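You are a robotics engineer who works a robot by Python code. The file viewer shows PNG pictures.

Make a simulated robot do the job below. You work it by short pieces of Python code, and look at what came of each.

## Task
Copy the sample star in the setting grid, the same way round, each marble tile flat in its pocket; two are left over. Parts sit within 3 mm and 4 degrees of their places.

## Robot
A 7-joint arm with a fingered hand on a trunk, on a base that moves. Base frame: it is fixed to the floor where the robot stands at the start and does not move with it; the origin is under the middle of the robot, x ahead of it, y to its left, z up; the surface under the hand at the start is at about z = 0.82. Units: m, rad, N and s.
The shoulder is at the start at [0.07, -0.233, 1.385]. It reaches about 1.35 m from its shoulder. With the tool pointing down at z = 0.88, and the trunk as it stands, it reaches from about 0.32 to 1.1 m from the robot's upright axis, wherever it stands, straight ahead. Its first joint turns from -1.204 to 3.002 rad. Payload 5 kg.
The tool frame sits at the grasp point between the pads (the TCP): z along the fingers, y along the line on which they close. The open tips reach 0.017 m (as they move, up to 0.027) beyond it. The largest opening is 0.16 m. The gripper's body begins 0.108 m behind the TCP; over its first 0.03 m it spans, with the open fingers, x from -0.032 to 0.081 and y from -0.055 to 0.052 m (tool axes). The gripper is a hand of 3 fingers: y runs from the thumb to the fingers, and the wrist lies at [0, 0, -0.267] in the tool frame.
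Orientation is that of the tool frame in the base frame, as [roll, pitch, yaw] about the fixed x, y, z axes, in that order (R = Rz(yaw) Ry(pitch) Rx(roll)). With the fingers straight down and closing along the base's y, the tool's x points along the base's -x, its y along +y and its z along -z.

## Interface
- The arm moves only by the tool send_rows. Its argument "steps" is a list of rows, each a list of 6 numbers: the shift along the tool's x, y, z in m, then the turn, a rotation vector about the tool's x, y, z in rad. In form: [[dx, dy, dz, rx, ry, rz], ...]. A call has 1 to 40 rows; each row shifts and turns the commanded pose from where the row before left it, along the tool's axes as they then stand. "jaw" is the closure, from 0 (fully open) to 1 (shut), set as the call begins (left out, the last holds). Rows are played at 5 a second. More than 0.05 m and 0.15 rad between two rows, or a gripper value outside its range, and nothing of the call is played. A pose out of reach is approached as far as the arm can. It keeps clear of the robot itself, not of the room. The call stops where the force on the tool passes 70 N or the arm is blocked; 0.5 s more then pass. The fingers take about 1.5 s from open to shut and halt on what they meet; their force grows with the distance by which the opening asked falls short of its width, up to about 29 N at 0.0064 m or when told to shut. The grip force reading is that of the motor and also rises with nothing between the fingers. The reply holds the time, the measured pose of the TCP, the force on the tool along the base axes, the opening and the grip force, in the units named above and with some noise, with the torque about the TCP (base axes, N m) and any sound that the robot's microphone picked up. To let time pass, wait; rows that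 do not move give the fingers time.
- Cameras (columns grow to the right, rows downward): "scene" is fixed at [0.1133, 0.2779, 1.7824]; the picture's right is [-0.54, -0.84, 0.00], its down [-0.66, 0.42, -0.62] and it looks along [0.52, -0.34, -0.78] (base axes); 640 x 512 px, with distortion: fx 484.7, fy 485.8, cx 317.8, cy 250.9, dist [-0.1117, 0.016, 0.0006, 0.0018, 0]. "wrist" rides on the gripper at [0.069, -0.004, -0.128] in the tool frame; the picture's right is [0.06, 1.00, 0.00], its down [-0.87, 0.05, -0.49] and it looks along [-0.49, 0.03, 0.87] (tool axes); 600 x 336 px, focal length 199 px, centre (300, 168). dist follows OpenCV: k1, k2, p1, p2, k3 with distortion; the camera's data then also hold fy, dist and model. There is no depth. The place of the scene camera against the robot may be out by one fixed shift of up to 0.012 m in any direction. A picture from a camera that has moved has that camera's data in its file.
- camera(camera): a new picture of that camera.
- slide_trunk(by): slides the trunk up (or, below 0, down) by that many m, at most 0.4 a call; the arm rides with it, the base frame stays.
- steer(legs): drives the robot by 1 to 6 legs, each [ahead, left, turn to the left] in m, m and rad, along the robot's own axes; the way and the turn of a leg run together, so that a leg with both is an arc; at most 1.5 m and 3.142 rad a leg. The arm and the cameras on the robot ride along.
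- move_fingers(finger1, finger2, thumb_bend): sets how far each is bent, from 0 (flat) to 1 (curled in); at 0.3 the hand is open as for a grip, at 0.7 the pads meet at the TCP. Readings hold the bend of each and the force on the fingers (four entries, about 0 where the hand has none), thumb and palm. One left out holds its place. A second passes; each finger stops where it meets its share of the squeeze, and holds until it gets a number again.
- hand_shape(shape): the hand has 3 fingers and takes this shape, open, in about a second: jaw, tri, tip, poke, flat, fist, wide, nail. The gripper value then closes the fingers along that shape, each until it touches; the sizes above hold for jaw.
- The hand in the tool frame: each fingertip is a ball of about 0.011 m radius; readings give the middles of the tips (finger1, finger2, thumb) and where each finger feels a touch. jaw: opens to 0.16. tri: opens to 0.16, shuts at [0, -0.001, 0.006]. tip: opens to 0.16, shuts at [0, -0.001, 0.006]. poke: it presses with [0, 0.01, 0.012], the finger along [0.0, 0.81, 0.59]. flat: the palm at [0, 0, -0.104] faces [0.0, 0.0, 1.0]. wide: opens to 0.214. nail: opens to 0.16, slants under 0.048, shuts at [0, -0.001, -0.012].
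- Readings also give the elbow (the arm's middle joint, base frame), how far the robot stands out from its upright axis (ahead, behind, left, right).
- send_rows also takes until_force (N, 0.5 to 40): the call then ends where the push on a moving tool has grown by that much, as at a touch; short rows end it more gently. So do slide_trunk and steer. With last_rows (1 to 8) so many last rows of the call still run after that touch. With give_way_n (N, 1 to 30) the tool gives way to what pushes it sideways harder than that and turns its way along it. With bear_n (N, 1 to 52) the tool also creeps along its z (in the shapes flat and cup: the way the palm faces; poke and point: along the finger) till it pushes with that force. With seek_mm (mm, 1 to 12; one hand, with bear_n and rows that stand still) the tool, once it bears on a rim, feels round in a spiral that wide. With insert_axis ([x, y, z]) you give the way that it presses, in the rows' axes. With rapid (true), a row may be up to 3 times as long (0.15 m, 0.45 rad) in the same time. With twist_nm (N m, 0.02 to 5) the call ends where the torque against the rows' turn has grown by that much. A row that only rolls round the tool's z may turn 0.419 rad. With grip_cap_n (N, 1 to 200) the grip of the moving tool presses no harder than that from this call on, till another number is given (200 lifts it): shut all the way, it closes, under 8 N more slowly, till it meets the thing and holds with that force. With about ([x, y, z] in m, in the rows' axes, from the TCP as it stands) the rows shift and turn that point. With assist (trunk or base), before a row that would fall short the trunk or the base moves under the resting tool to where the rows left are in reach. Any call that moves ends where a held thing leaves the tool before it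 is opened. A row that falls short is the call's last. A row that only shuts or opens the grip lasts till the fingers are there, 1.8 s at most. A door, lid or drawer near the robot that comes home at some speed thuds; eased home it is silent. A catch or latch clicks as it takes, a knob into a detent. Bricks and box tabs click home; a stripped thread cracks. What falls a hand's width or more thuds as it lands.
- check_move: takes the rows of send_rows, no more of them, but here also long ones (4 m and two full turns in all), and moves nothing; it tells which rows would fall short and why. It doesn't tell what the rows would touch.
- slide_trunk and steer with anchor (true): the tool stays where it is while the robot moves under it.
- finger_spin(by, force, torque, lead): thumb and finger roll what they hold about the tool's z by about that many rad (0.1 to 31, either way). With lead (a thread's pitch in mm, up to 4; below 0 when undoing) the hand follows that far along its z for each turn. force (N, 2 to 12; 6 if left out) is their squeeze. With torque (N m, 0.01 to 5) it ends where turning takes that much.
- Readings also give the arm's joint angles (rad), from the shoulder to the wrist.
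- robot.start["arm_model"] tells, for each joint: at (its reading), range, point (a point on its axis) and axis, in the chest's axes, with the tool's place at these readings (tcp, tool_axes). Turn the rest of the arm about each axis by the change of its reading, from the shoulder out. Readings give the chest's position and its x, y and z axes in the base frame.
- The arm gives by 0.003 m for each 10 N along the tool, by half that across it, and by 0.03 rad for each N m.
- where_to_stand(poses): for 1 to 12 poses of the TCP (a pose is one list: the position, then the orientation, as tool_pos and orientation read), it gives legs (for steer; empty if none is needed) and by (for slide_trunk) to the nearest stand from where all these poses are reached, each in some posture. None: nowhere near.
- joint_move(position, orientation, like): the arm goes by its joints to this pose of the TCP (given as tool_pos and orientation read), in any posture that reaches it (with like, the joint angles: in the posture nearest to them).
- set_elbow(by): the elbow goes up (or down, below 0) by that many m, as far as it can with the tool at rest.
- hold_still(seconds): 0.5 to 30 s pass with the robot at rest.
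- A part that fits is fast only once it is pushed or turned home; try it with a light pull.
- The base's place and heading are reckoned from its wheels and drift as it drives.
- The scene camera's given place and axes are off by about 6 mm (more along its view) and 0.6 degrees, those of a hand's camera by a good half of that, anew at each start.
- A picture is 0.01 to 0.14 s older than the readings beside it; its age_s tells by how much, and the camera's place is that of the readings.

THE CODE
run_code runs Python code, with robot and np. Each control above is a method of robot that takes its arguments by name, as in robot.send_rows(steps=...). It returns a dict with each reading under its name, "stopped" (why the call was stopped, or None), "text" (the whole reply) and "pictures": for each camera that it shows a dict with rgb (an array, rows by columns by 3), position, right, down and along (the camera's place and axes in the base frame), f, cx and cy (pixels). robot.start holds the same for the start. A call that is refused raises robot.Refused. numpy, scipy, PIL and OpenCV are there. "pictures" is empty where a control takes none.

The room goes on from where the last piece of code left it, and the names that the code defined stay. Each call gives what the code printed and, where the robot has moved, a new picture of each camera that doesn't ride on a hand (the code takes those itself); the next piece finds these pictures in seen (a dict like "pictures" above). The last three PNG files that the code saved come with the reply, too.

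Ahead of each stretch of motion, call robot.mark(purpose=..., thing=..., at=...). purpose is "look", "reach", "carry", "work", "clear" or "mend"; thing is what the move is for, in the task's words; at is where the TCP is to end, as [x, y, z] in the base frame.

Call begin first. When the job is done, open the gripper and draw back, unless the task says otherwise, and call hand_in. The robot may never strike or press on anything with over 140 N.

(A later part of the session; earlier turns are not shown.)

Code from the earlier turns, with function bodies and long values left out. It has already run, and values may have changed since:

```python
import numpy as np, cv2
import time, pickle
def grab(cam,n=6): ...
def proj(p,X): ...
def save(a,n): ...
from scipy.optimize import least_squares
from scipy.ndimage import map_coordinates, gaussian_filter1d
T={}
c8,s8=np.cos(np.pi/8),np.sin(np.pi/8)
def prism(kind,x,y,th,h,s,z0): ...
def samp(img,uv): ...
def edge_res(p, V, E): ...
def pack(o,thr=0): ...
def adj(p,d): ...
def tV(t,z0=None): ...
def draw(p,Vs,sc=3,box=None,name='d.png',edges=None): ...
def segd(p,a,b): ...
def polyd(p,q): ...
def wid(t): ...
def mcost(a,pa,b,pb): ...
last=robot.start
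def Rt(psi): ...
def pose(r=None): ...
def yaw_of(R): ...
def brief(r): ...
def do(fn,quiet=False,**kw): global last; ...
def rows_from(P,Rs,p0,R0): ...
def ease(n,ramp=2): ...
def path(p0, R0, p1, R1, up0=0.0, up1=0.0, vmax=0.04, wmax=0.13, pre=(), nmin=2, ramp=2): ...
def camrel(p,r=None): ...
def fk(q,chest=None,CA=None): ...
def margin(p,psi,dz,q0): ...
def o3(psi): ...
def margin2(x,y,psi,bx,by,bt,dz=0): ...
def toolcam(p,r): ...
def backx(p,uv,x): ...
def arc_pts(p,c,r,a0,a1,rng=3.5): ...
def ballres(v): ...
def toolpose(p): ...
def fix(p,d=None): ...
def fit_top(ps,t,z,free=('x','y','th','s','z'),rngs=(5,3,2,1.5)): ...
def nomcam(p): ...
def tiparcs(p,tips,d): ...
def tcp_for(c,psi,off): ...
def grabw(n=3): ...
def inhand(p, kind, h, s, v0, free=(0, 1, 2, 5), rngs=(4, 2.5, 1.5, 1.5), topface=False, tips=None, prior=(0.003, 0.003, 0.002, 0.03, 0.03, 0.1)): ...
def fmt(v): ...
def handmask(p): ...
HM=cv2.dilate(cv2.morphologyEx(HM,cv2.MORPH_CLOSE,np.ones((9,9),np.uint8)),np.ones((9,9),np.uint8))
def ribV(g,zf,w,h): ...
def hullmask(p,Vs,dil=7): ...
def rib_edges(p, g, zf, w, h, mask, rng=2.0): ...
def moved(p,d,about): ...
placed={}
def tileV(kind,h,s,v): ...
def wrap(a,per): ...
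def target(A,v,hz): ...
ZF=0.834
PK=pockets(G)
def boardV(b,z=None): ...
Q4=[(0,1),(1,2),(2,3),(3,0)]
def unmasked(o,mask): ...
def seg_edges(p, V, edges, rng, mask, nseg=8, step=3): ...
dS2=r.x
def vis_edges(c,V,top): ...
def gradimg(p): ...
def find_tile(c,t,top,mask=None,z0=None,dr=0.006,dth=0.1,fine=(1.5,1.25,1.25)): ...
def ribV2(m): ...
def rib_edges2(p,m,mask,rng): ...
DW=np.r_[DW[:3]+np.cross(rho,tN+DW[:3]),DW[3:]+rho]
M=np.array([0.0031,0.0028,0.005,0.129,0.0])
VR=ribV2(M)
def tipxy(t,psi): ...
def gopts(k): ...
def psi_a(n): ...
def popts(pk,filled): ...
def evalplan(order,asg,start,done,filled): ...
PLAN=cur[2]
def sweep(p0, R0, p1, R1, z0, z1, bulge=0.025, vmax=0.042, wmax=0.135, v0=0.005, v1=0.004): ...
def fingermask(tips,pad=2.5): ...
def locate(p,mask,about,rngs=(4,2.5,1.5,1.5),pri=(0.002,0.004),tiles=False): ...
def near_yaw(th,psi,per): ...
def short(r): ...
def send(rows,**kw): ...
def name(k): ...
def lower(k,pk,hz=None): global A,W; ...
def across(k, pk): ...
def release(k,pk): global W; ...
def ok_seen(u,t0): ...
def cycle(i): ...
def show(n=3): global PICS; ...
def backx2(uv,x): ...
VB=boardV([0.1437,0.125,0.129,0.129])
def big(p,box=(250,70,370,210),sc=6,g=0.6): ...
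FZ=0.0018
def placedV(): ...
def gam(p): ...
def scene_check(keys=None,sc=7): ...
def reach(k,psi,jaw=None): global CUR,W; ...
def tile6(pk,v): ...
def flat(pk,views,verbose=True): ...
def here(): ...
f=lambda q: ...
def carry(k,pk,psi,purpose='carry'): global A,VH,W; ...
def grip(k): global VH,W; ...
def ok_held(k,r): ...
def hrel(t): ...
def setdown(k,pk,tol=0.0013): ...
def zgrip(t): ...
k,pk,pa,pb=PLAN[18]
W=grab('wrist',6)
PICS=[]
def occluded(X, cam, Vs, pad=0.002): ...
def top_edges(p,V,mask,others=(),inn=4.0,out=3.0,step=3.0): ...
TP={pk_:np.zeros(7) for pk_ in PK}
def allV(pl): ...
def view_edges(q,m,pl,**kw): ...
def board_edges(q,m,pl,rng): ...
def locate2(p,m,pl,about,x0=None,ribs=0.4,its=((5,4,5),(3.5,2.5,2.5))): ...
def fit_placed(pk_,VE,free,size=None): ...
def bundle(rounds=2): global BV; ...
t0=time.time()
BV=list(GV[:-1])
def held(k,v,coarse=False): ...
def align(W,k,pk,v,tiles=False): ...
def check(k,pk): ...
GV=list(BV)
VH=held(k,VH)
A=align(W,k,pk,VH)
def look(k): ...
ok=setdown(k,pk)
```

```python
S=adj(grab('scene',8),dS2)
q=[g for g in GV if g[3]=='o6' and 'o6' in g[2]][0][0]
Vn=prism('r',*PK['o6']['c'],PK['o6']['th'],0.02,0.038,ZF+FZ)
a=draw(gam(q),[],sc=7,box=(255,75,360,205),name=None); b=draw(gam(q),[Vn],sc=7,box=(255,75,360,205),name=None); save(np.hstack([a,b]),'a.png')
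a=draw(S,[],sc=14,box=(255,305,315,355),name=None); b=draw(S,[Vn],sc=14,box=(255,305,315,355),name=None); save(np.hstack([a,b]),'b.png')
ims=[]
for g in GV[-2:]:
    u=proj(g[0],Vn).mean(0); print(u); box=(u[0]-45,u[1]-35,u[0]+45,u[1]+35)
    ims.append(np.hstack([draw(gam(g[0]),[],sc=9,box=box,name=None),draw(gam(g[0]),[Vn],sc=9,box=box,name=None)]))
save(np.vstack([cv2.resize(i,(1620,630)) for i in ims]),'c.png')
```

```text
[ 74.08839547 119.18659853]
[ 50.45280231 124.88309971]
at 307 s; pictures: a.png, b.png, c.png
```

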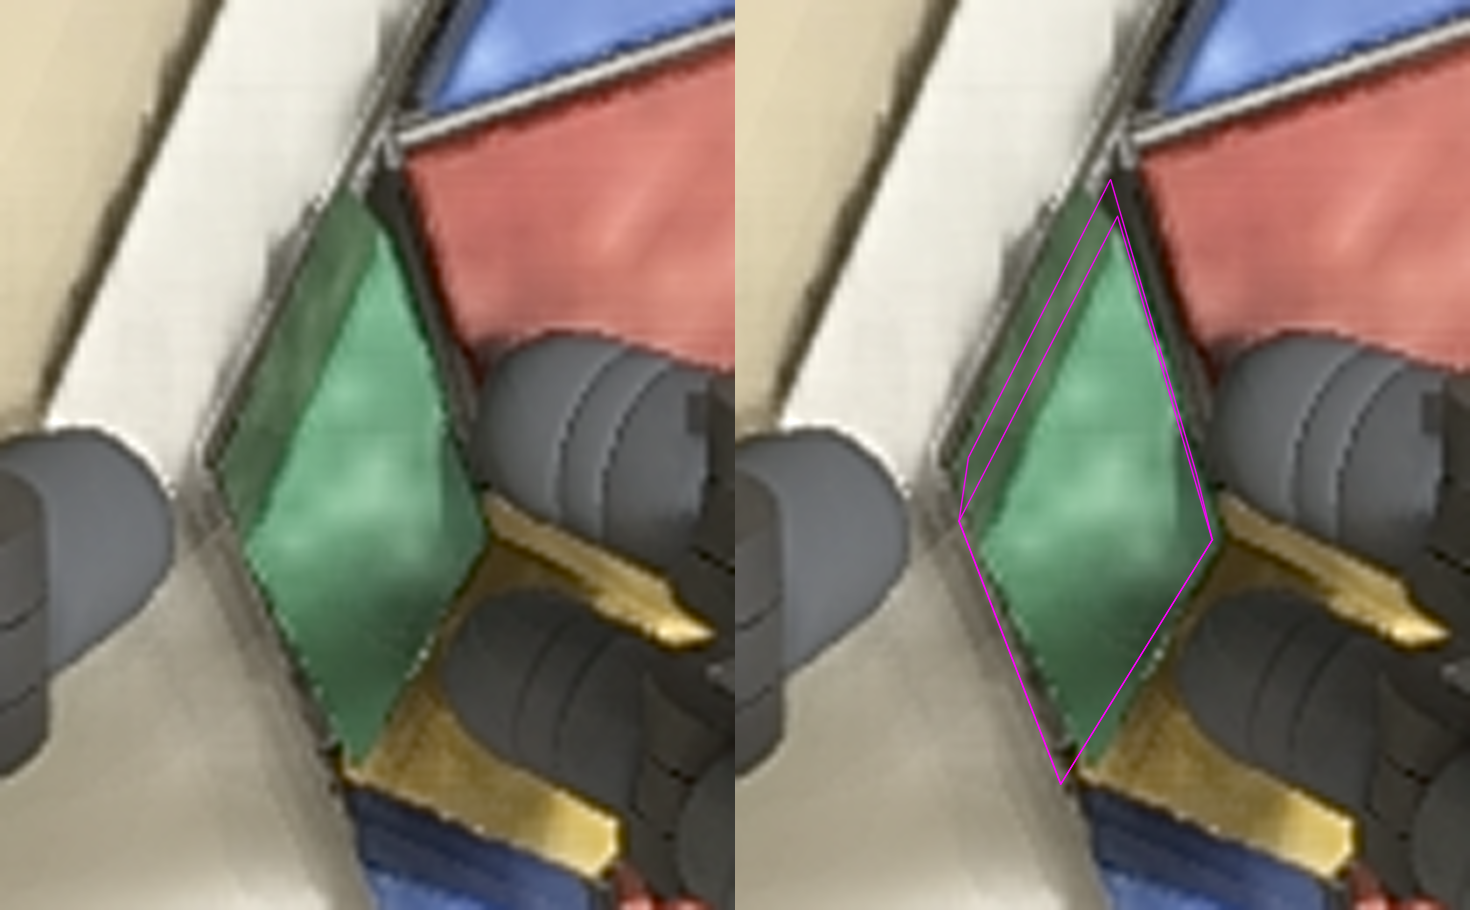

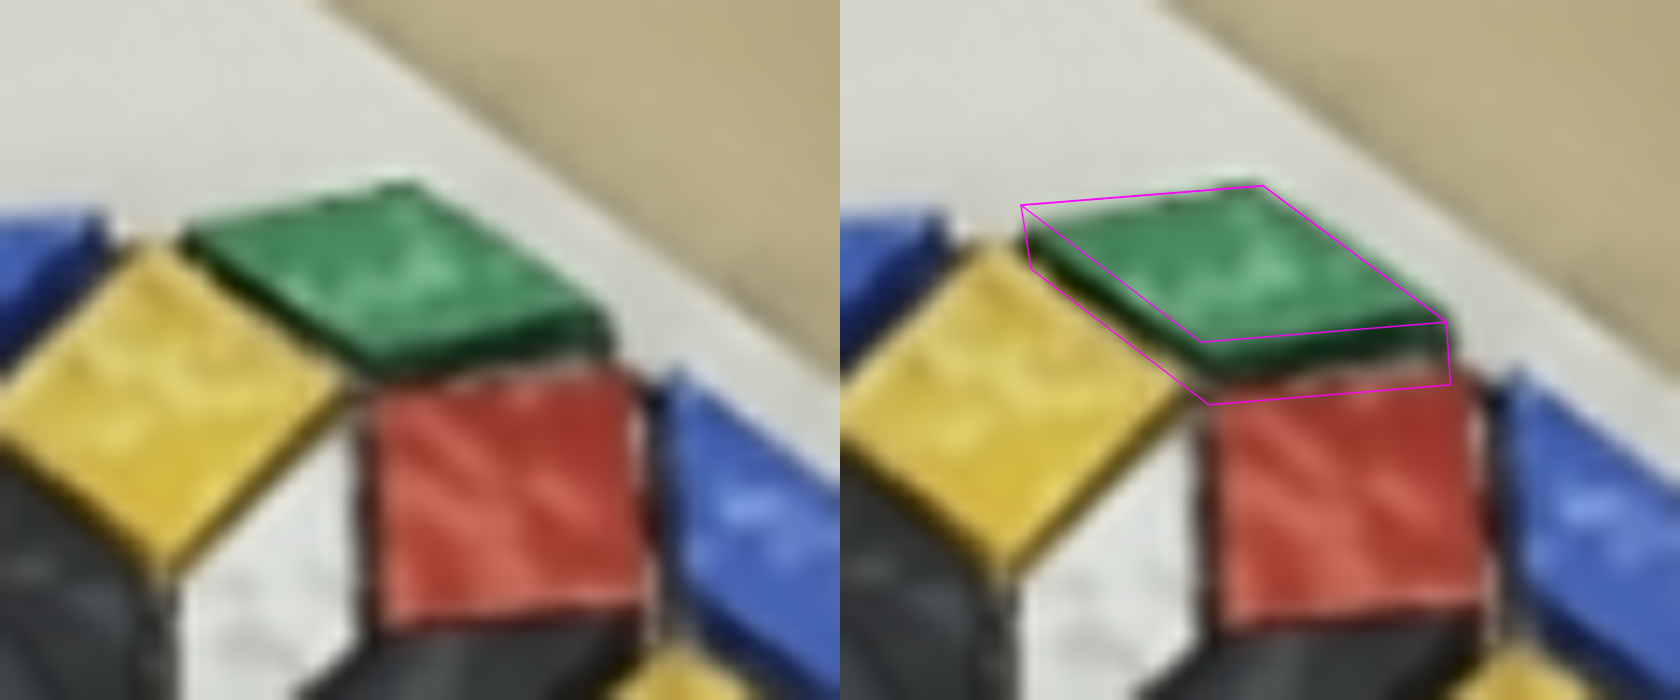

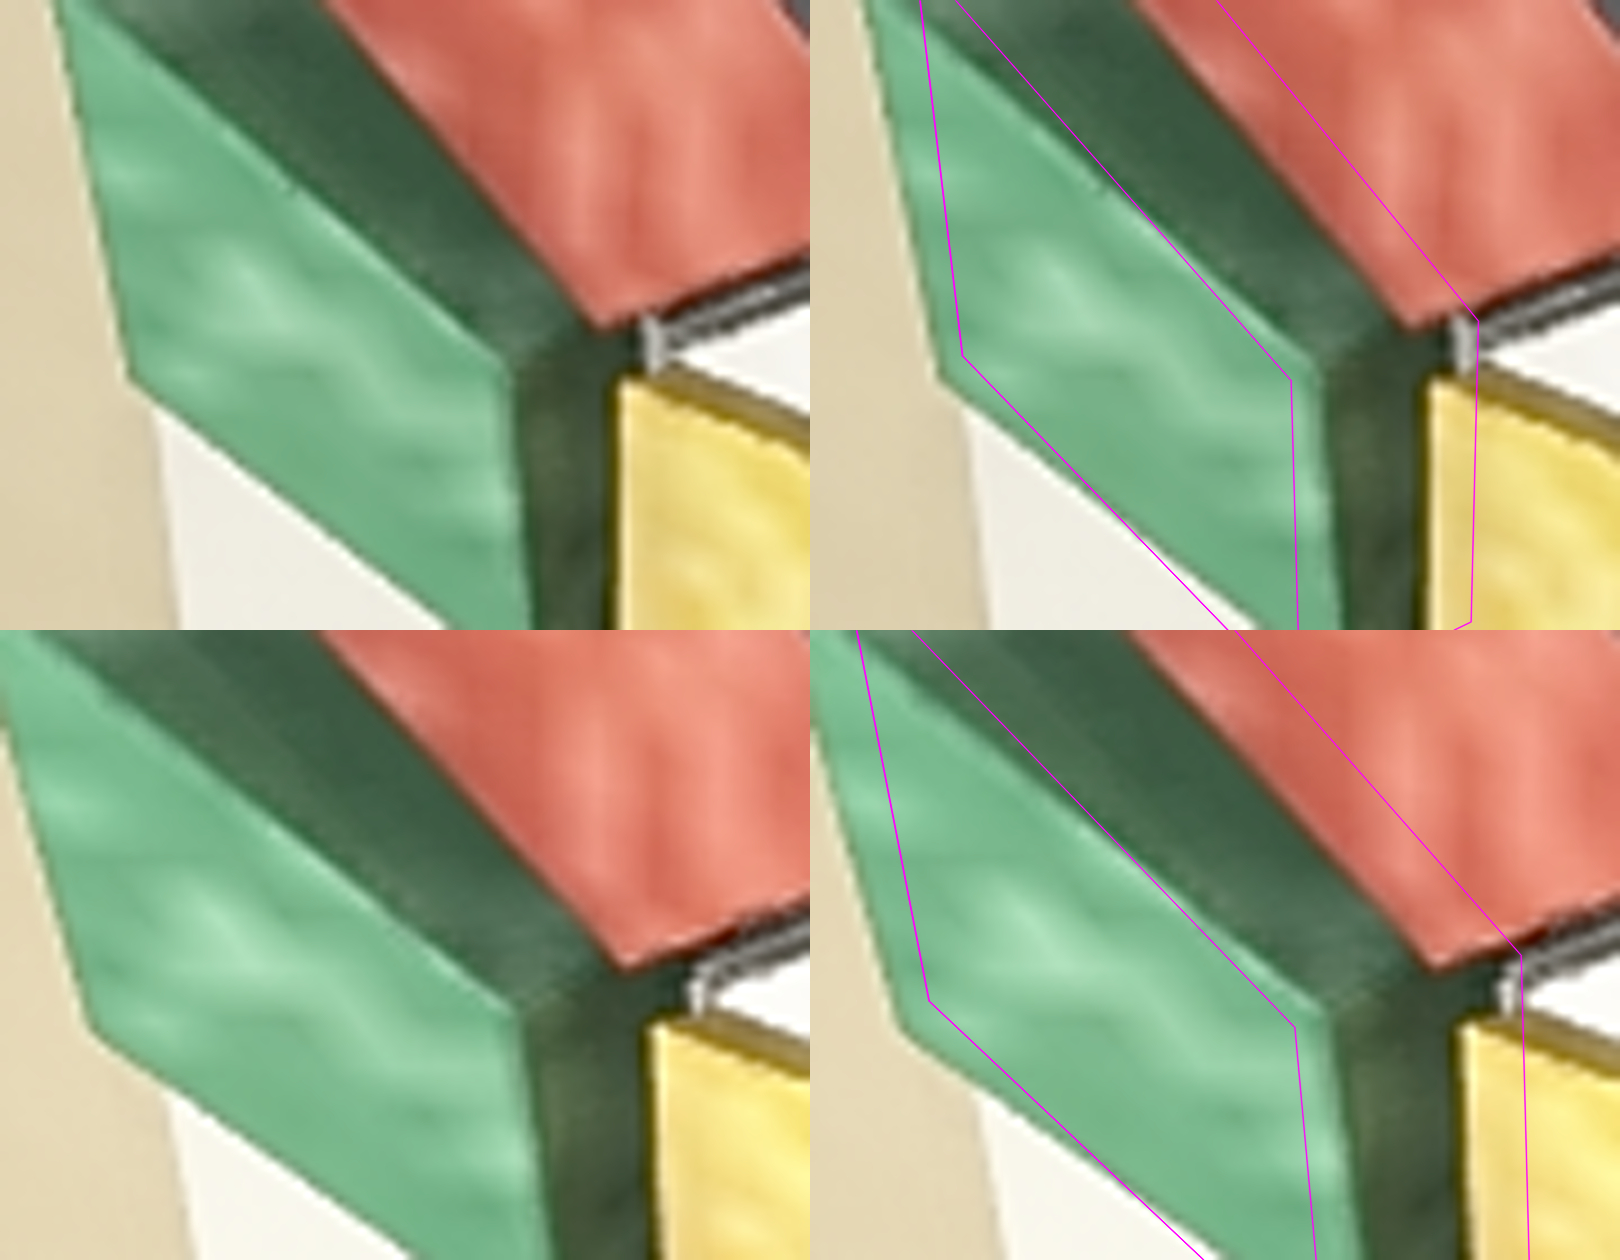

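```python
views=[g for g in GV if 'o6' in g[2]]
# start from the four corners in the release picture and two in the last one
q0_=views[0][0]; q1_=views[-1][0]
u0=np.array([[380,228],[244,548],[358,772],[487,540]])/7+[255,75]-0.43
uv=proj(q0_,tile6('o6',np.zeros(7))[:4]); idx=[int(np.argmin(np.linalg.norm(uv-u,axis=1))) for u in u0]; print(idx)
c1=proj(q1_,Vn).mean(0); b0=np.array([int(c1[0]-45),int(c1[1]-35)]); u1=np.array([[92,1030-630],[520,1018-630]])/9+b0-0.44
r=least_squares(lambda v:np.r_[(proj(q0_,tile6('o6',np.r_[v,-0.001])[idx])-u0).ravel(),(proj(q1_,tile6('o6',np.r_[v,-0.001])[[idx[1],idx[3]]])-u1).ravel()],np.zeros(6),x_scale=[.001]*3+[.03]*3); v=np.r_[r.x,-0.001]; print(v.round(4),r.fun.round(1))
TP['o6']=v
for inn,out in ((4,3),(3,2.5),(3,2.5)):
    v,res,nv,ne=fit_placed('o6',[(q,{'o6':top_edges(q,tile6('o6',TP['o6']),m,inn=inn,out=out,step=1)}) for q,m,_,_ in views],list(range(7))); TP['o6']=v
print((v[:3]*1000).round(1),np.degrees(v[3:6]).round(1),v[6],res,nv,ne)
V=tile6('o6',np.r_[v[:6],0]); Rr=Rt(3.85)
print('corners minus nominal, tool axes at psi 3.85 (mm)\n',((V-Vn)@Rr*1000).round(1)[idx+[i+4 for i in idx]])
v2,res,nv,ne=fit_placed('o2',[(q,view_edges(q,m,pl)) for q,m,pl,_ in GV if 'o2' in pl],list(range(7))); print('o2',(v2[:3]*1000).round(1),np.degrees(v2[3:6]).round(1),nv)
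q=GV[-1][0]; V2=prism('r',*PK['o2']['c'],PK['o2']['th'],0.02,0.038,ZF+FZ)
save(np.hstack([draw(gam(q0_),[V],sc=6,box=(255,75,360,205),name=None),draw(gam(q),[],sc=6,box=(255,75,360,205),name=None),draw(gam(q),[V2],sc=6,box=(255,75,360,205),name=None)]),'a.png')
```

```text
[2, 3, 0, 1]
[-0.0011  0.0016  0.0013 -0.185  -0.1085  0.0565 -0.001 ] [ 0.5  0.9  0.  -0.2 -0.5  1.  -0.1 -1.5  0.4  0.3 -0.5 -0.4]
[-1.3  1.4  1.6] [-13.4  -6.    3.5] -0.0009490683906741606 0.13523836310526255 3 [25 24 24 27]
corners minus nominal, tool axes at psi 3.85 (mm)
 [[-0.1  0.2 -4.6]
 [-0.9  2.4 -5.1]
 [ 0.3  3.7  1.4]
 [ 1.1  1.5  1.9]
 [ 1.4 -4.7 -5.3]
 [ 0.5 -2.5 -5.7]
 [ 1.7 -1.2  0.8]
 [ 2.5 -3.4  1.2]]
o2 [-0.6  0.8 -1. ] [-1.7  0.2  0.7] 1
at 307 s; pictures: a.png
```

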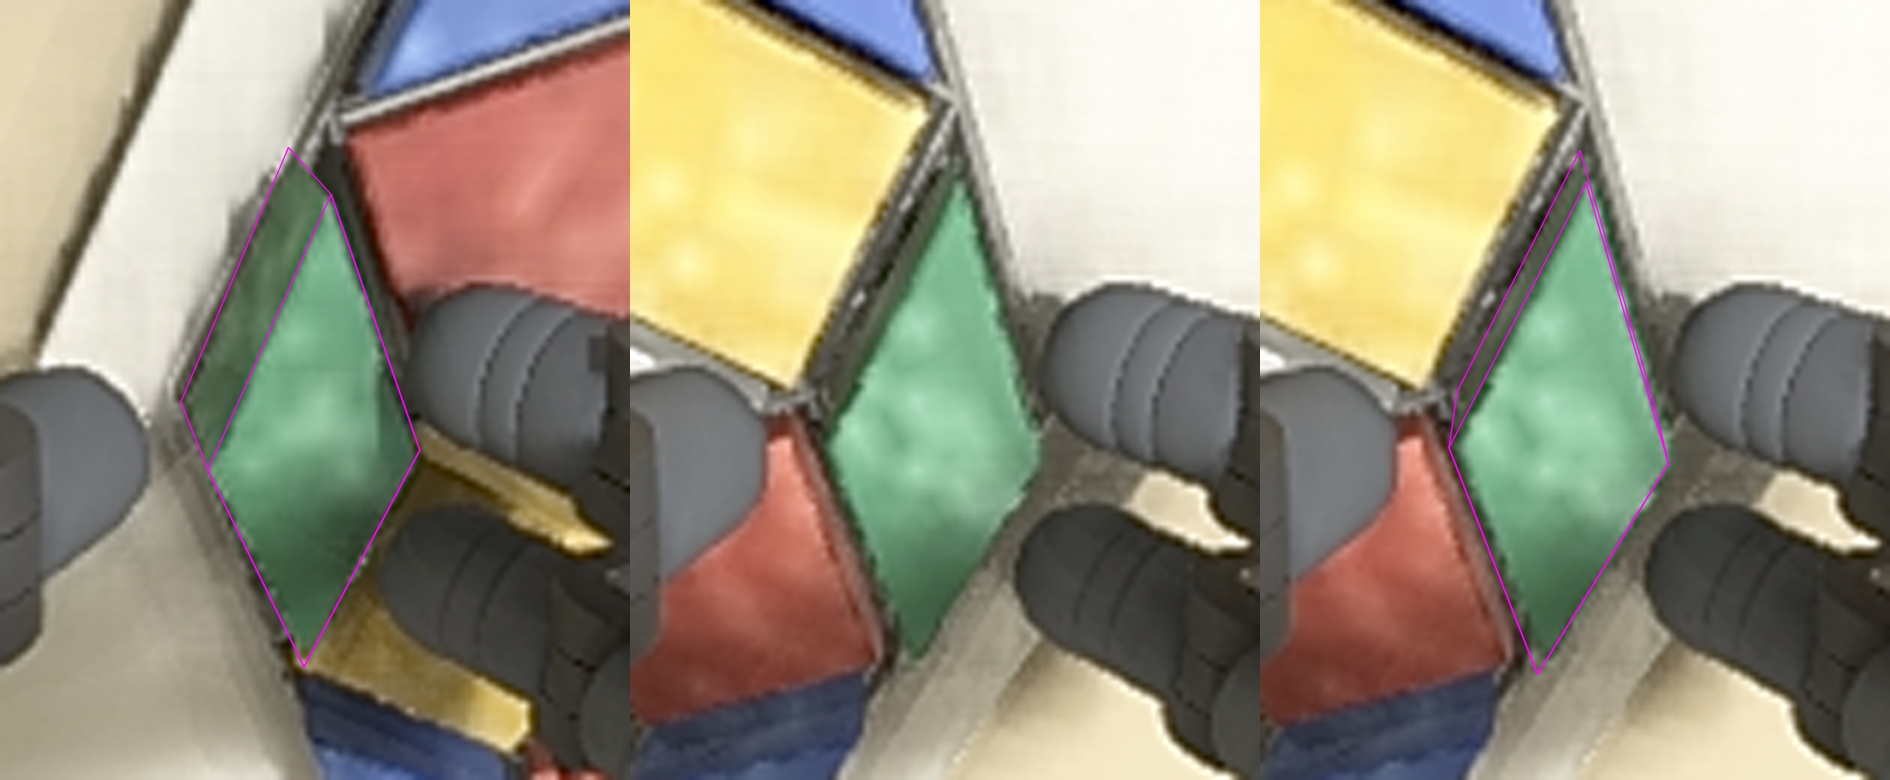

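```python
CUR='G1'
Rr=Rt(PK['o6']['th']+np.round((3.85-PK['o6']['th'])/np.pi)*np.pi); n_=(Rr@np.array([-s8,c8,0]))[:2]; psi_m=(np.arctan2(-n_[1],-n_[0])-1)%(2*np.pi)+1
tip_b,obt_b,tip_t,obt_t=V[idx[0]+4],V[idx[1]+4],V[idx[0]],V[idx[1]]
f_=0.011/0.038; lo=obt_b+f_*(tip_b-obt_b); hi=obt_t+f_*(tip_t-obt_t); zc=0.8585-0.0062
face=lo+(hi-lo)*(zc-0.0024-lo[2])/(hi[2]-lo[2]); touch=face[:2]-n_*0.0105*np.cos(np.radians(13))
f2=np.array(last['fingertips'][1]); print(psi_m,n_,face,touch,f2)
start=tcp_for(touch-n_*0.005,psi_m,f2[:2])
robot.mark(purpose='mend',thing='green marble tile',at=[float(start[0]+n_[0]*0.01),float(start[1]+n_[1]*0.01),0.8585])
rows=sweep(*here(),np.r_[start,0.884],Rt(psi_m),0.884,0.89,bulge=0.015); print(robot.check_move(steps=rows+[[0,0,0.026,0,0,0]])['text'])
r=send(rows); W=grabw(); P,R=toolpose(W)
q,x,res,n=locate2(fix(W),HM,list(placed),P,np.r_[(pose()[0]-P)/2,0,0,0],its=((5,4,5),(4,3,3),(3.5,2.5,2.5))); print(x.round(4),res,n,'tool - wanted',((P+x[:3])[:2]-start).round(4))
GV.append((q,HM,list(placed),'o6'))
draw(gam(q),[U[:4] for j,U in allV(placed).items() if j!='o6' and ((U-q['position'])@q['along']).min()>0.03]+[V,VB],sc=3,name='a.png');
```

```text
5.02488898038469 [-0.30743851  0.95156795] [0.60403689 0.04408909 0.8499    ] [0.60718226 0.03435371] [-0.0156  0.0269  0.0065]
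every row is in reach
fingertips at the last pose, as now bent (base frame): [[0.618, 0.0, 0.852], [0.608, 0.028, 0.851], [0.666, 0.031, 0.853]]
  t 310.1 p [0.6372 0.0205 0.8852] psi 5.021 F [-1.0, -0.6, 0.2] w 0.0323 g 0.1 ff [0.0, 0.0, 0.0] 
[-0.002  -0.0006  0.0011 -0.0006  0.0025  0.0004] 0.06829993101400529 [9, 0, 0] tool - wanted [-0.0023 -0.0009]
at 310 s; pictures: scene, a.png
```

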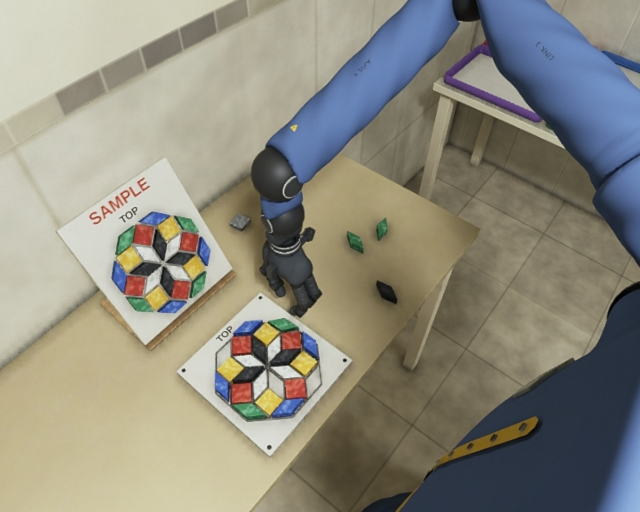

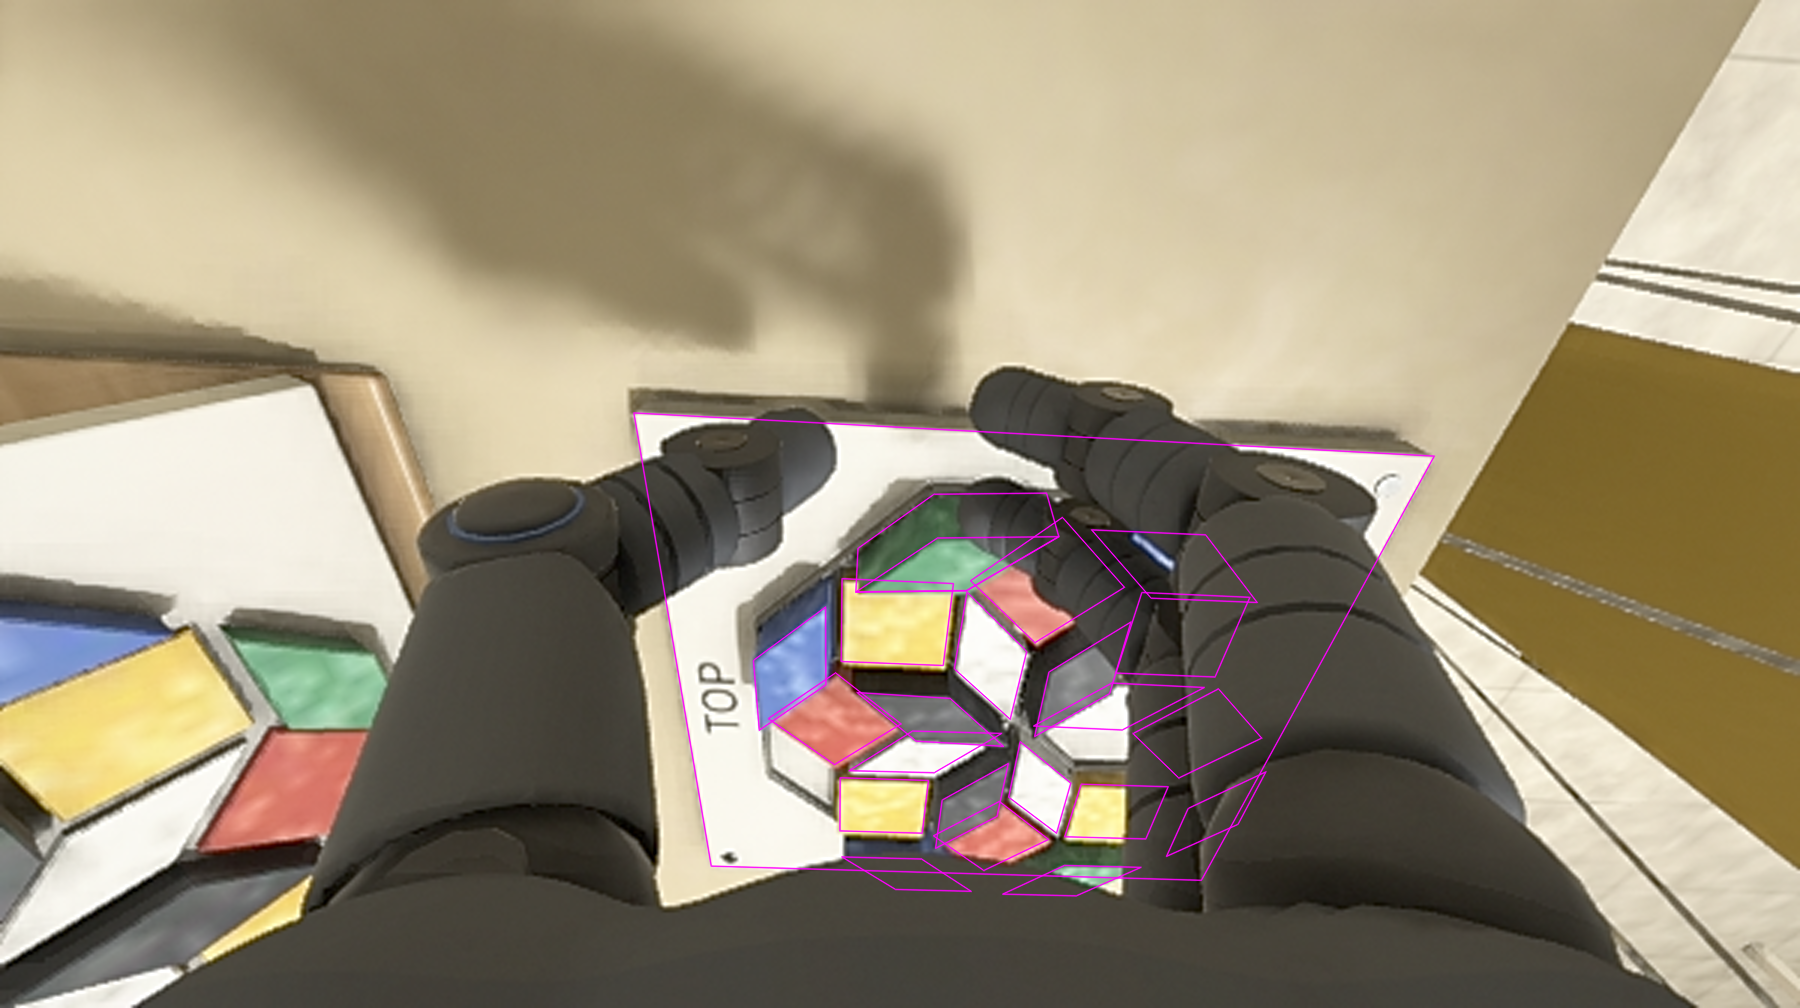

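```python
def openmask():
    m=fingermask(last['fingertips'],pad=1.5)
    cv2.fillPoly(m,[np.array([[130,175],[200,170],[212,205],[223,295],[280,281],[330,281],[372,295],[372,225],[345,200],[400,145],[465,155],[520,270],[560,335],[40,335],[95,295]],np.int32)],1); return m
def where(about=None):
    P,R=toolpose(W); m=openmask()
    q,x,res,n=locate2(fix(W),m,list(placed),P,np.r_[(pose()[0]-P)/2,0,0,0],its=((4,3,4),(3.5,2.5,2.5),(3,2.5,2.5))); print('  located',x.round(4),'res %.2f'%res,n); return q,P+x[:3],x,m
q,Pv,x,m=where(); GV[-1]=(q,m,list(placed),'o6'); P,R=toolpose(W)
rows=path(Pv,R,np.r_[start,0.8585],Rt(psi_m),0,0.012,vmax=0.006,ramp=1)
r=send(rows,until_force=3); W=grabw(); q,Pv,x,m=where(); print('tool - wanted',(Pv-np.r_[start,0.8585]).round(4),'along push',(Pv[:2]-start)@n_)
draw(gam(q),[V],sc=7,box=(240,110,420,260),name='a.png');
```

```text
located [-0.0016 -0.0007  0.0004 -0.003   0.0003  0.0002] res 0.26 [27, 30, 178]
  t 311.6 p [0.6397 0.0228 0.8588] psi 5.021 F [0.6, 0.3, 0.1] w 0.0323 g 0.0 ff [0.0, 0.0, 0.0] 
  located [-0.0012  0.0004  0.0003 -0.005   0.0053 -0.0018] res 0.24 [23, 28, 144]
tool - wanted [-0.0004 -0.0003 -0.0003] along push -0.0002002070400478648
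at 312 s; pictures: scene, a.png
```

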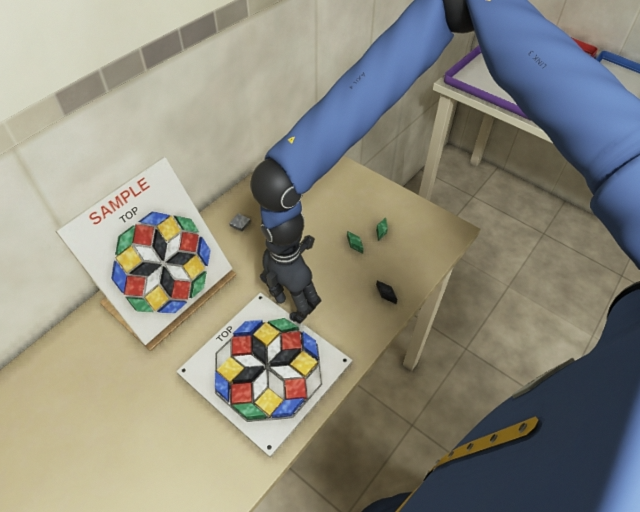

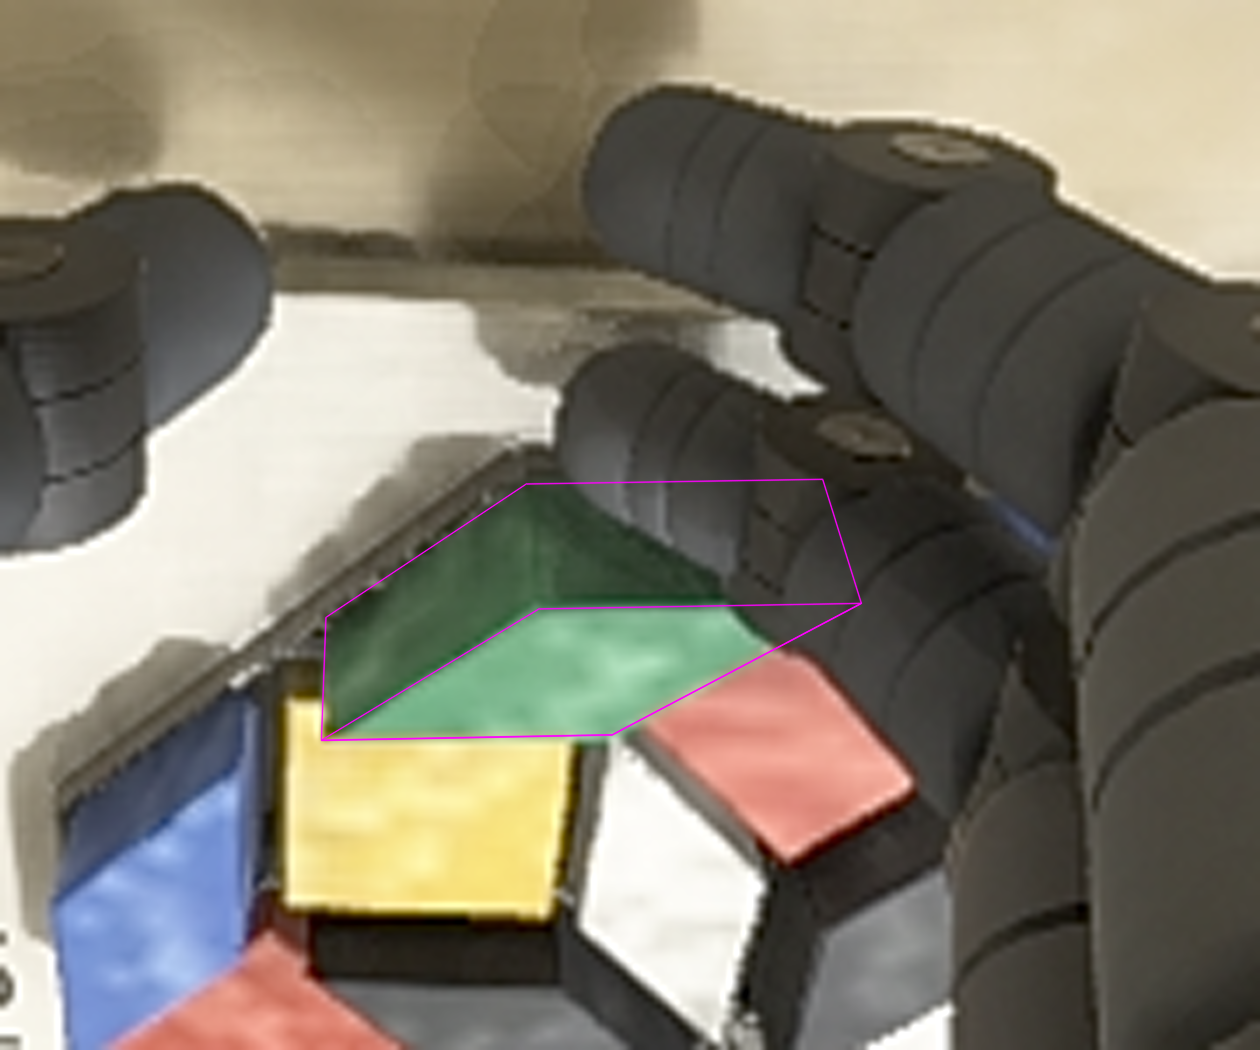

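```python
rows=[[-0.002,0,0,0,0,0]]*2+[[-0.0012,0,0,0,0,0]]*5
r=send(rows,until_force=2.5); print(r.get('touch'),r['finger forces']); W=grabw(); q,Pv,x,m=where(); print('along push',(Pv[:2]-start)@n_)
save(np.hstack([draw(gam(q),[V],sc=6,box=(270,140,400,250),name=None),draw(gam(q),[Vn],sc=6,box=(270,140,400,250),name=None)]),'a.png')
```

```text
t 313.8 p [0.6378 0.0319 0.8578] psi 5.021 F [0.6, -1.0, 0.8] w 0.0324 g 0.0 ff [0.1, 1.6, 0.0] stopped in row 7: the force on the tool changed by as much a
[None, [-0.0251, 0.0283, 0.0045], None] [0.1, 1.6, 0.0, 0.0, 0.0, 0.0]
  located [-0.0003 -0.0006  0.0003 -0.009   0.002  -0.0003] res 0.33 [28, 24, 160]
along push 0.009401715725707242
at 314 s; pictures: scene, a.png
```

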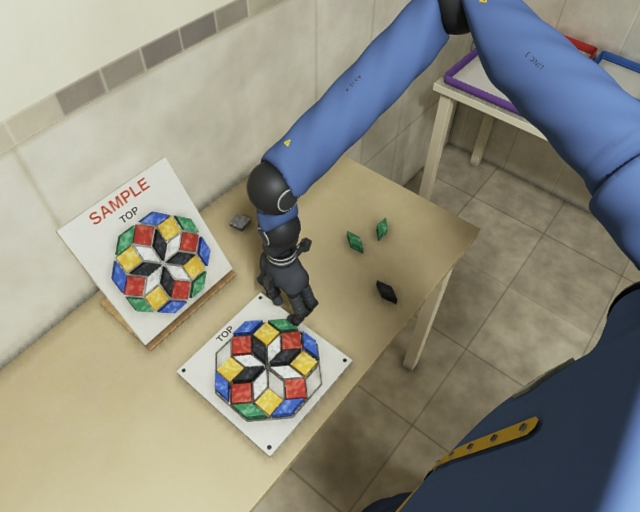

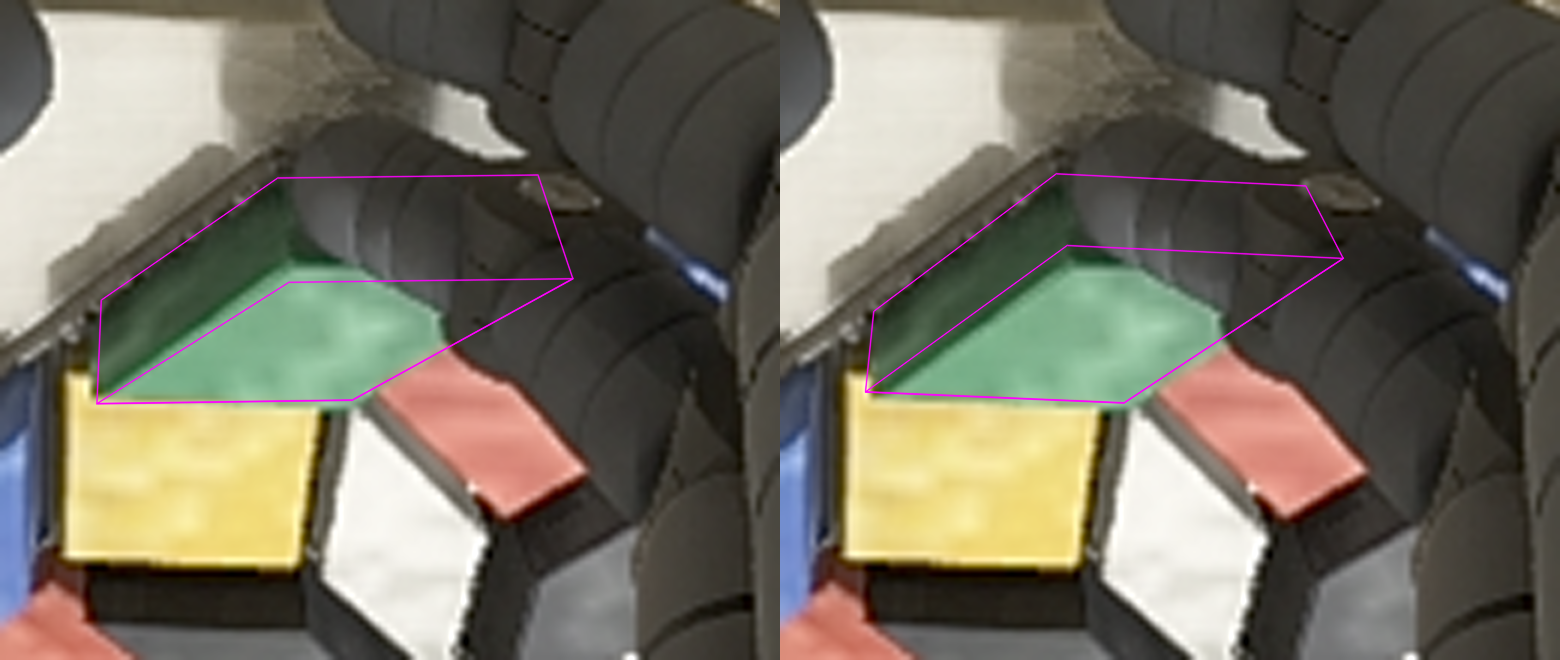

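```python
robot.mark(purpose='clear',thing='green marble tile',at=[float(start[0]),float(start[1]),0.868])
r=send([[0.002,0,0,0,0,0],[0.003,0,0,0,0,0],[0.003,0,-0.003,0,0,0],[0.002,0,-0.007,0,0,0]])
GV=[(q,m,[j for j in pl if j!='o6'],pk_) for q,m,pl,pk_ in GV]
W=grabw(); TP['o6']=np.r_[n_*0.001,0,0,0,0,-0.001]; q,Pv,x,m=where(); GV.append((q,m,list(placed),'o6'))
for inn,out in ((4,3),(3,2.5)):
    v,res,nv,ne=fit_placed('o6',[(q,{'o6':top_edges(q,tile6('o6',TP['o6']),m,inn=inn,out=out,step=1)})],[0,1,5,6]); TP['o6']=v
print((v[:3]*1000).round(1),np.degrees(v[3:6]).round(1),v[6],res,ne)
S=adj(grab('scene',8),dS2)
save(np.hstack([draw(gam(q),[],sc=6,box=(270,130,400,240),name=None),draw(gam(q),[Vn],sc=6,box=(270,130,400,240),name=None)]),'a.png')
a=draw(S,[],sc=14,box=(255,305,315,355),name=None); b=draw(S,[Vn],sc=14,box=(255,305,315,355),name=None); save(np.hstack([a,b]),'b.png')
```

```text
t 315.0 p [0.6395 0.0218 0.8677] psi 5.021 F [-0.6, 0.6, -0.5] w 0.0323 g 0.2 ff [0.1, 0.1, 0.0] 
  located [ 0.0002 -0.0012  0.0016 -0.0076  0.0002  0.0018] res 0.25 [25, 26, 162]
[-0.9  0.2  0. ] [0.  0.  1.5] -0.0006362614361912344 0.0861106058841882 [9 4 0 9]
at 315 s; pictures: scene, a.png, b.png
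```

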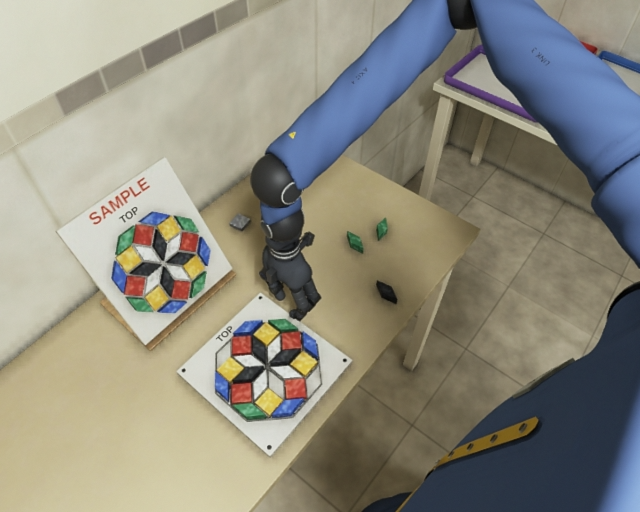

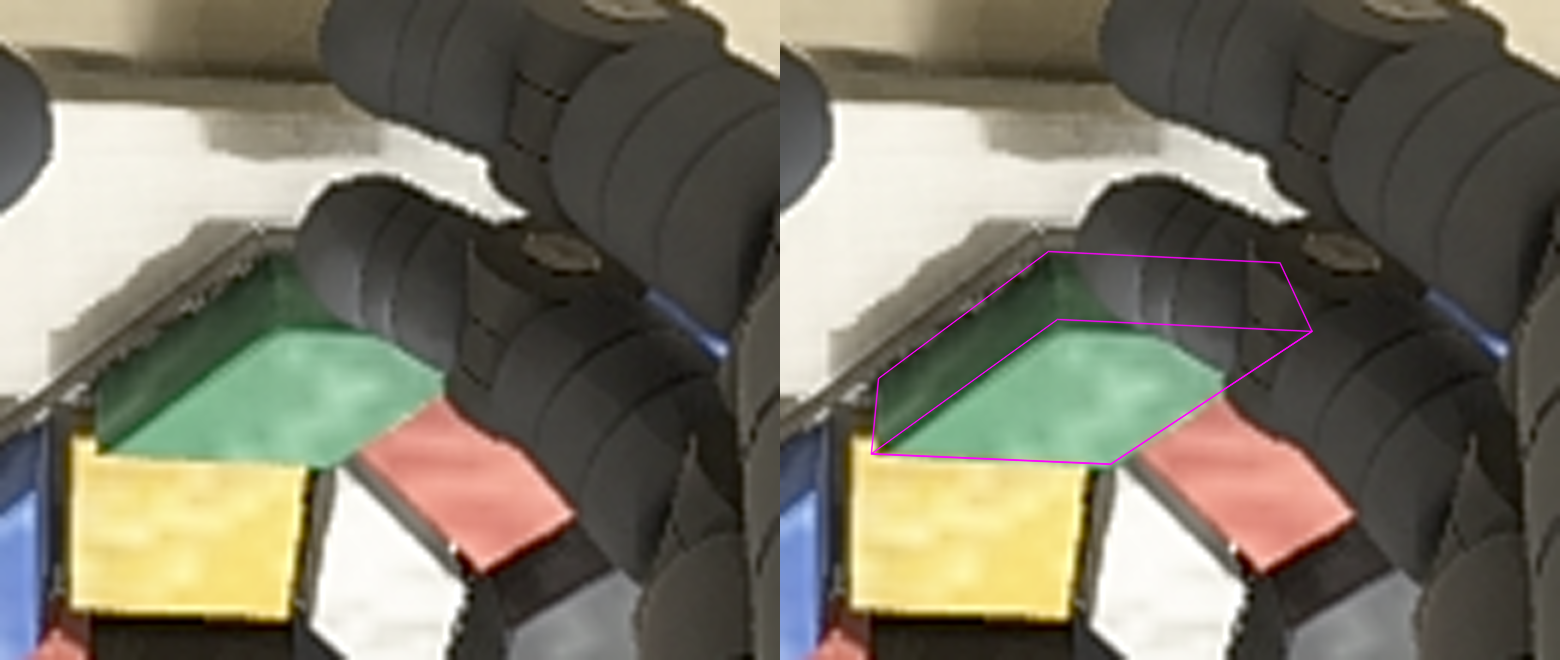

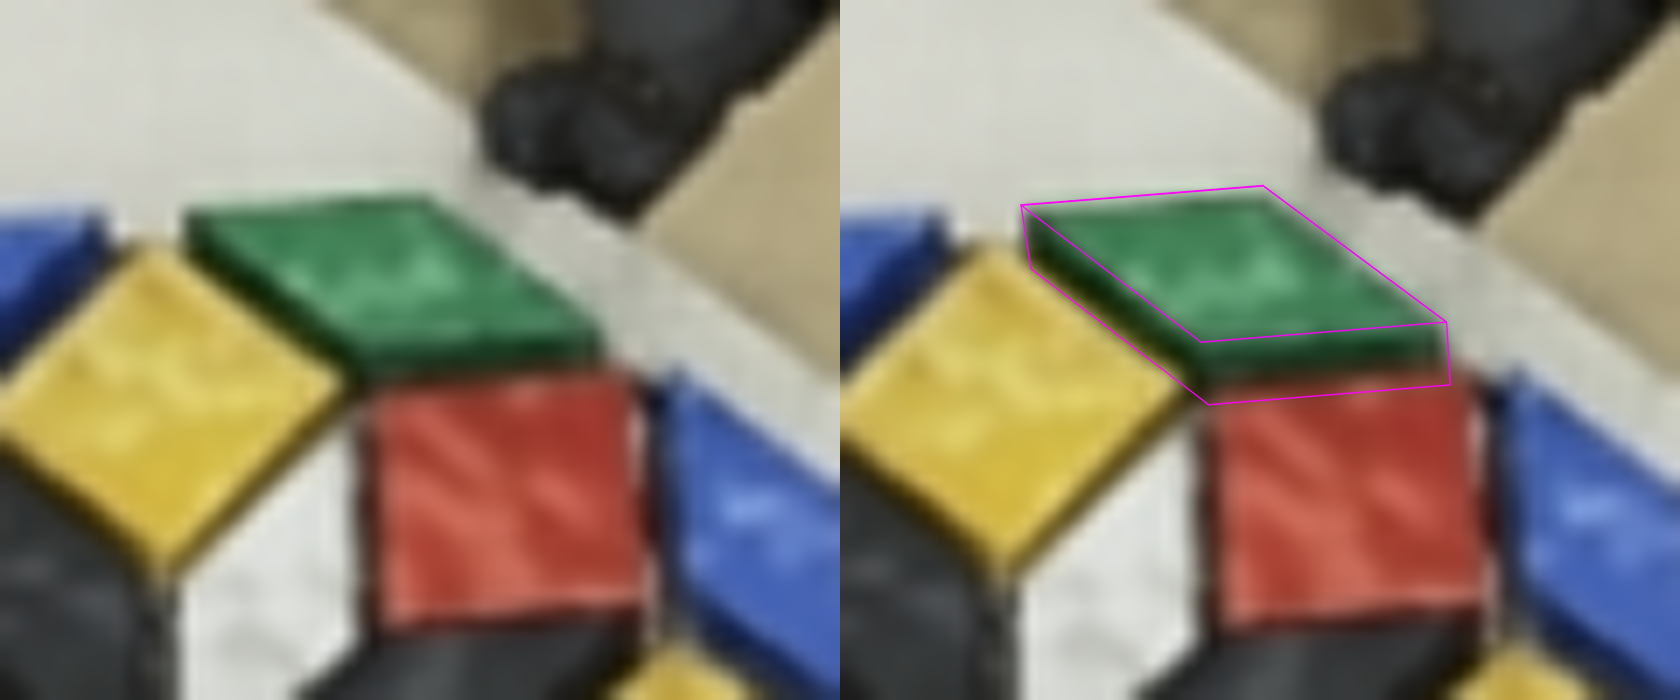

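```python
def zgrip(t): return 0.8486
def hrel(t): return max(0.003,0.8654-ZF-VH[2]-t['h'])
def ok_held(k,r): return r['finger forces'][4]>5.5 and abs(VH[0]-0.0004)<0.0028 and abs(VH[1]-0.003)<0.0022 and abs(VH[5])<0.06 and VH[2]<0.0082
def fetch(i):
    global k,pk,pa,pb
    k,pk,pa,pb=PLAN[i]; print(k,pk); t0=dict(T[k]); u=reach(k,pa)
    if not ok_seen(u,t0): print('CHECK seen'); return False
    r=grip(k); Wg=W; v=VH.copy()
    if not ok_held(k,r): print('CHECK held'); return False
    carry(k,pk,pb); t=T[k]; ims=[]
    for p,u in ((Wg,v),(W,VH)):
        c=adj(nomcam(p),DW); c=dict(c,rgb=255*np.clip(c['rgb']/(170 if k[0]=='K' else 255),0,1)**0.6)
        ims+=[draw(c,[],sc=6,box=(270,85,340,200),name=None),draw(c,[tileV('r',0.02,0.0375,u)],sc=6,box=(270,85,340,200),name=None)]
    save(np.hstack(ims),'hold%d.png'%i); return True
print(fetch(20)); PICS=[]
```

```text
K2 i3
  t 319.1 p [ 0.5615 -0.1952  0.8687] psi 3.250 F [0.6, 0.1, -0.2] w 0.0323 g 0.0 ff [0.0, 0.1, 0.1] 
  seen K2 d mm [0.8 1.2] refined by [2.3 1.3] deg -0.9 res 0.20 ds -1.7
  t 320.3 p [ 0.5604 -0.1947  0.8489] psi 3.223 F [-0.8, 0.6, 0.2] w 0.0323 g 0.0 ff [0.1, 0.0, 0.0] 
  t 321.7 p [ 0.5605 -0.1946  0.849 ] psi 3.223 F [0.24, -0.07, 0.32] w 0.0195 g 11.0 ff [3.9, 5.0, 8.6] 
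  held xyz [0.19 2.85 6.71] rot [0.   0.   0.54] ds -1.0 res 0.16 [3 3 9 9]
  tips [[0.0153, 0.019, 0.0052], [-0.0157, 0.02, 0.0059], [0.0006, -0.0211, 0.0046]] [[0.0118, 0.0105, 0.0076], [-0.0114, 0.0121, 0.0073], [-0.0009, -0.0131, 0.0083]]
  t 322.9 p [ 0.5609 -0.1934  0.8688] psi 3.223 F [-0.1, -0.3, -0.3] w 0.0059 g 11.0 ff [0.0, 0.1, 0.0] stopped in row 4: the held thing left the tool; the commande
Traceback (most recent call last):
  File "code74", line 16, in <module>
    print(fetch(20)); PICS=[]
          ~~~~~^^^^
  File "code74", line 11, in fetch
    carry(k,pk,pb); t=T[k]; ims=[]
    ~~~~~^^^^^^^^^
  File "code54", line 25, in carry
    r=send(rows); assert not r['stopped'] and r['grasp_force']>4
                         ^^^^^^^^^^^^^^^^^^^^^^^^^^^^^^^^^^^^^^^
AssertionError
at 323 s; pictures: scene
```

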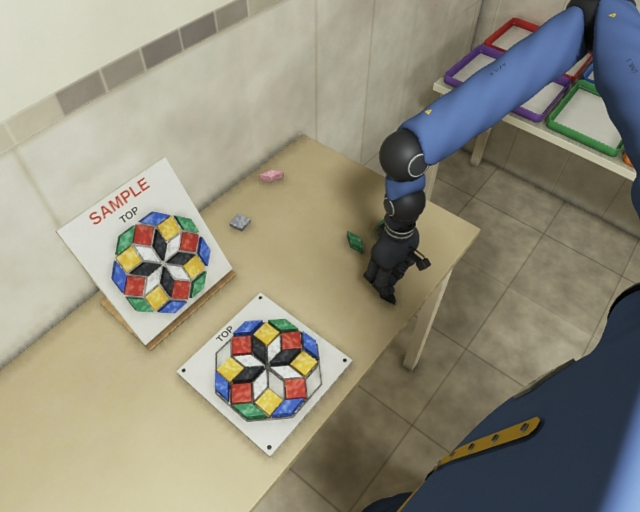

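```python
W=grabw(); PICS=[]; t0=dict(T[k]); u=look(k); print(last['fingertips'])
c=fix(W); c=dict(c,rgb=255*np.clip(c['rgb']/200,0,1)**0.6); S=adj(grab('scene',4),dS2)
save(np.hstack([draw(c,[],sc=6,box=(250,70,360,200),name=None),draw(c,[tV(u)],sc=6,box=(250,70,360,200),name=None)]),'a.png')
draw(S,[tV(u)],sc=12,box=(355,260,420,320),name='b.png');
```

```text
seen K2 d mm [1.8 0.8] refined by [3.7 0.4] deg -7.1 res 0.18 ds -1.0
[[0.015, 0.0096, 0.0039], [-0.0147, 0.0067, 0.0038], [0.0002, -0.0082, 0.0009]]
at 323 s; pictures: a.png, b.png
```

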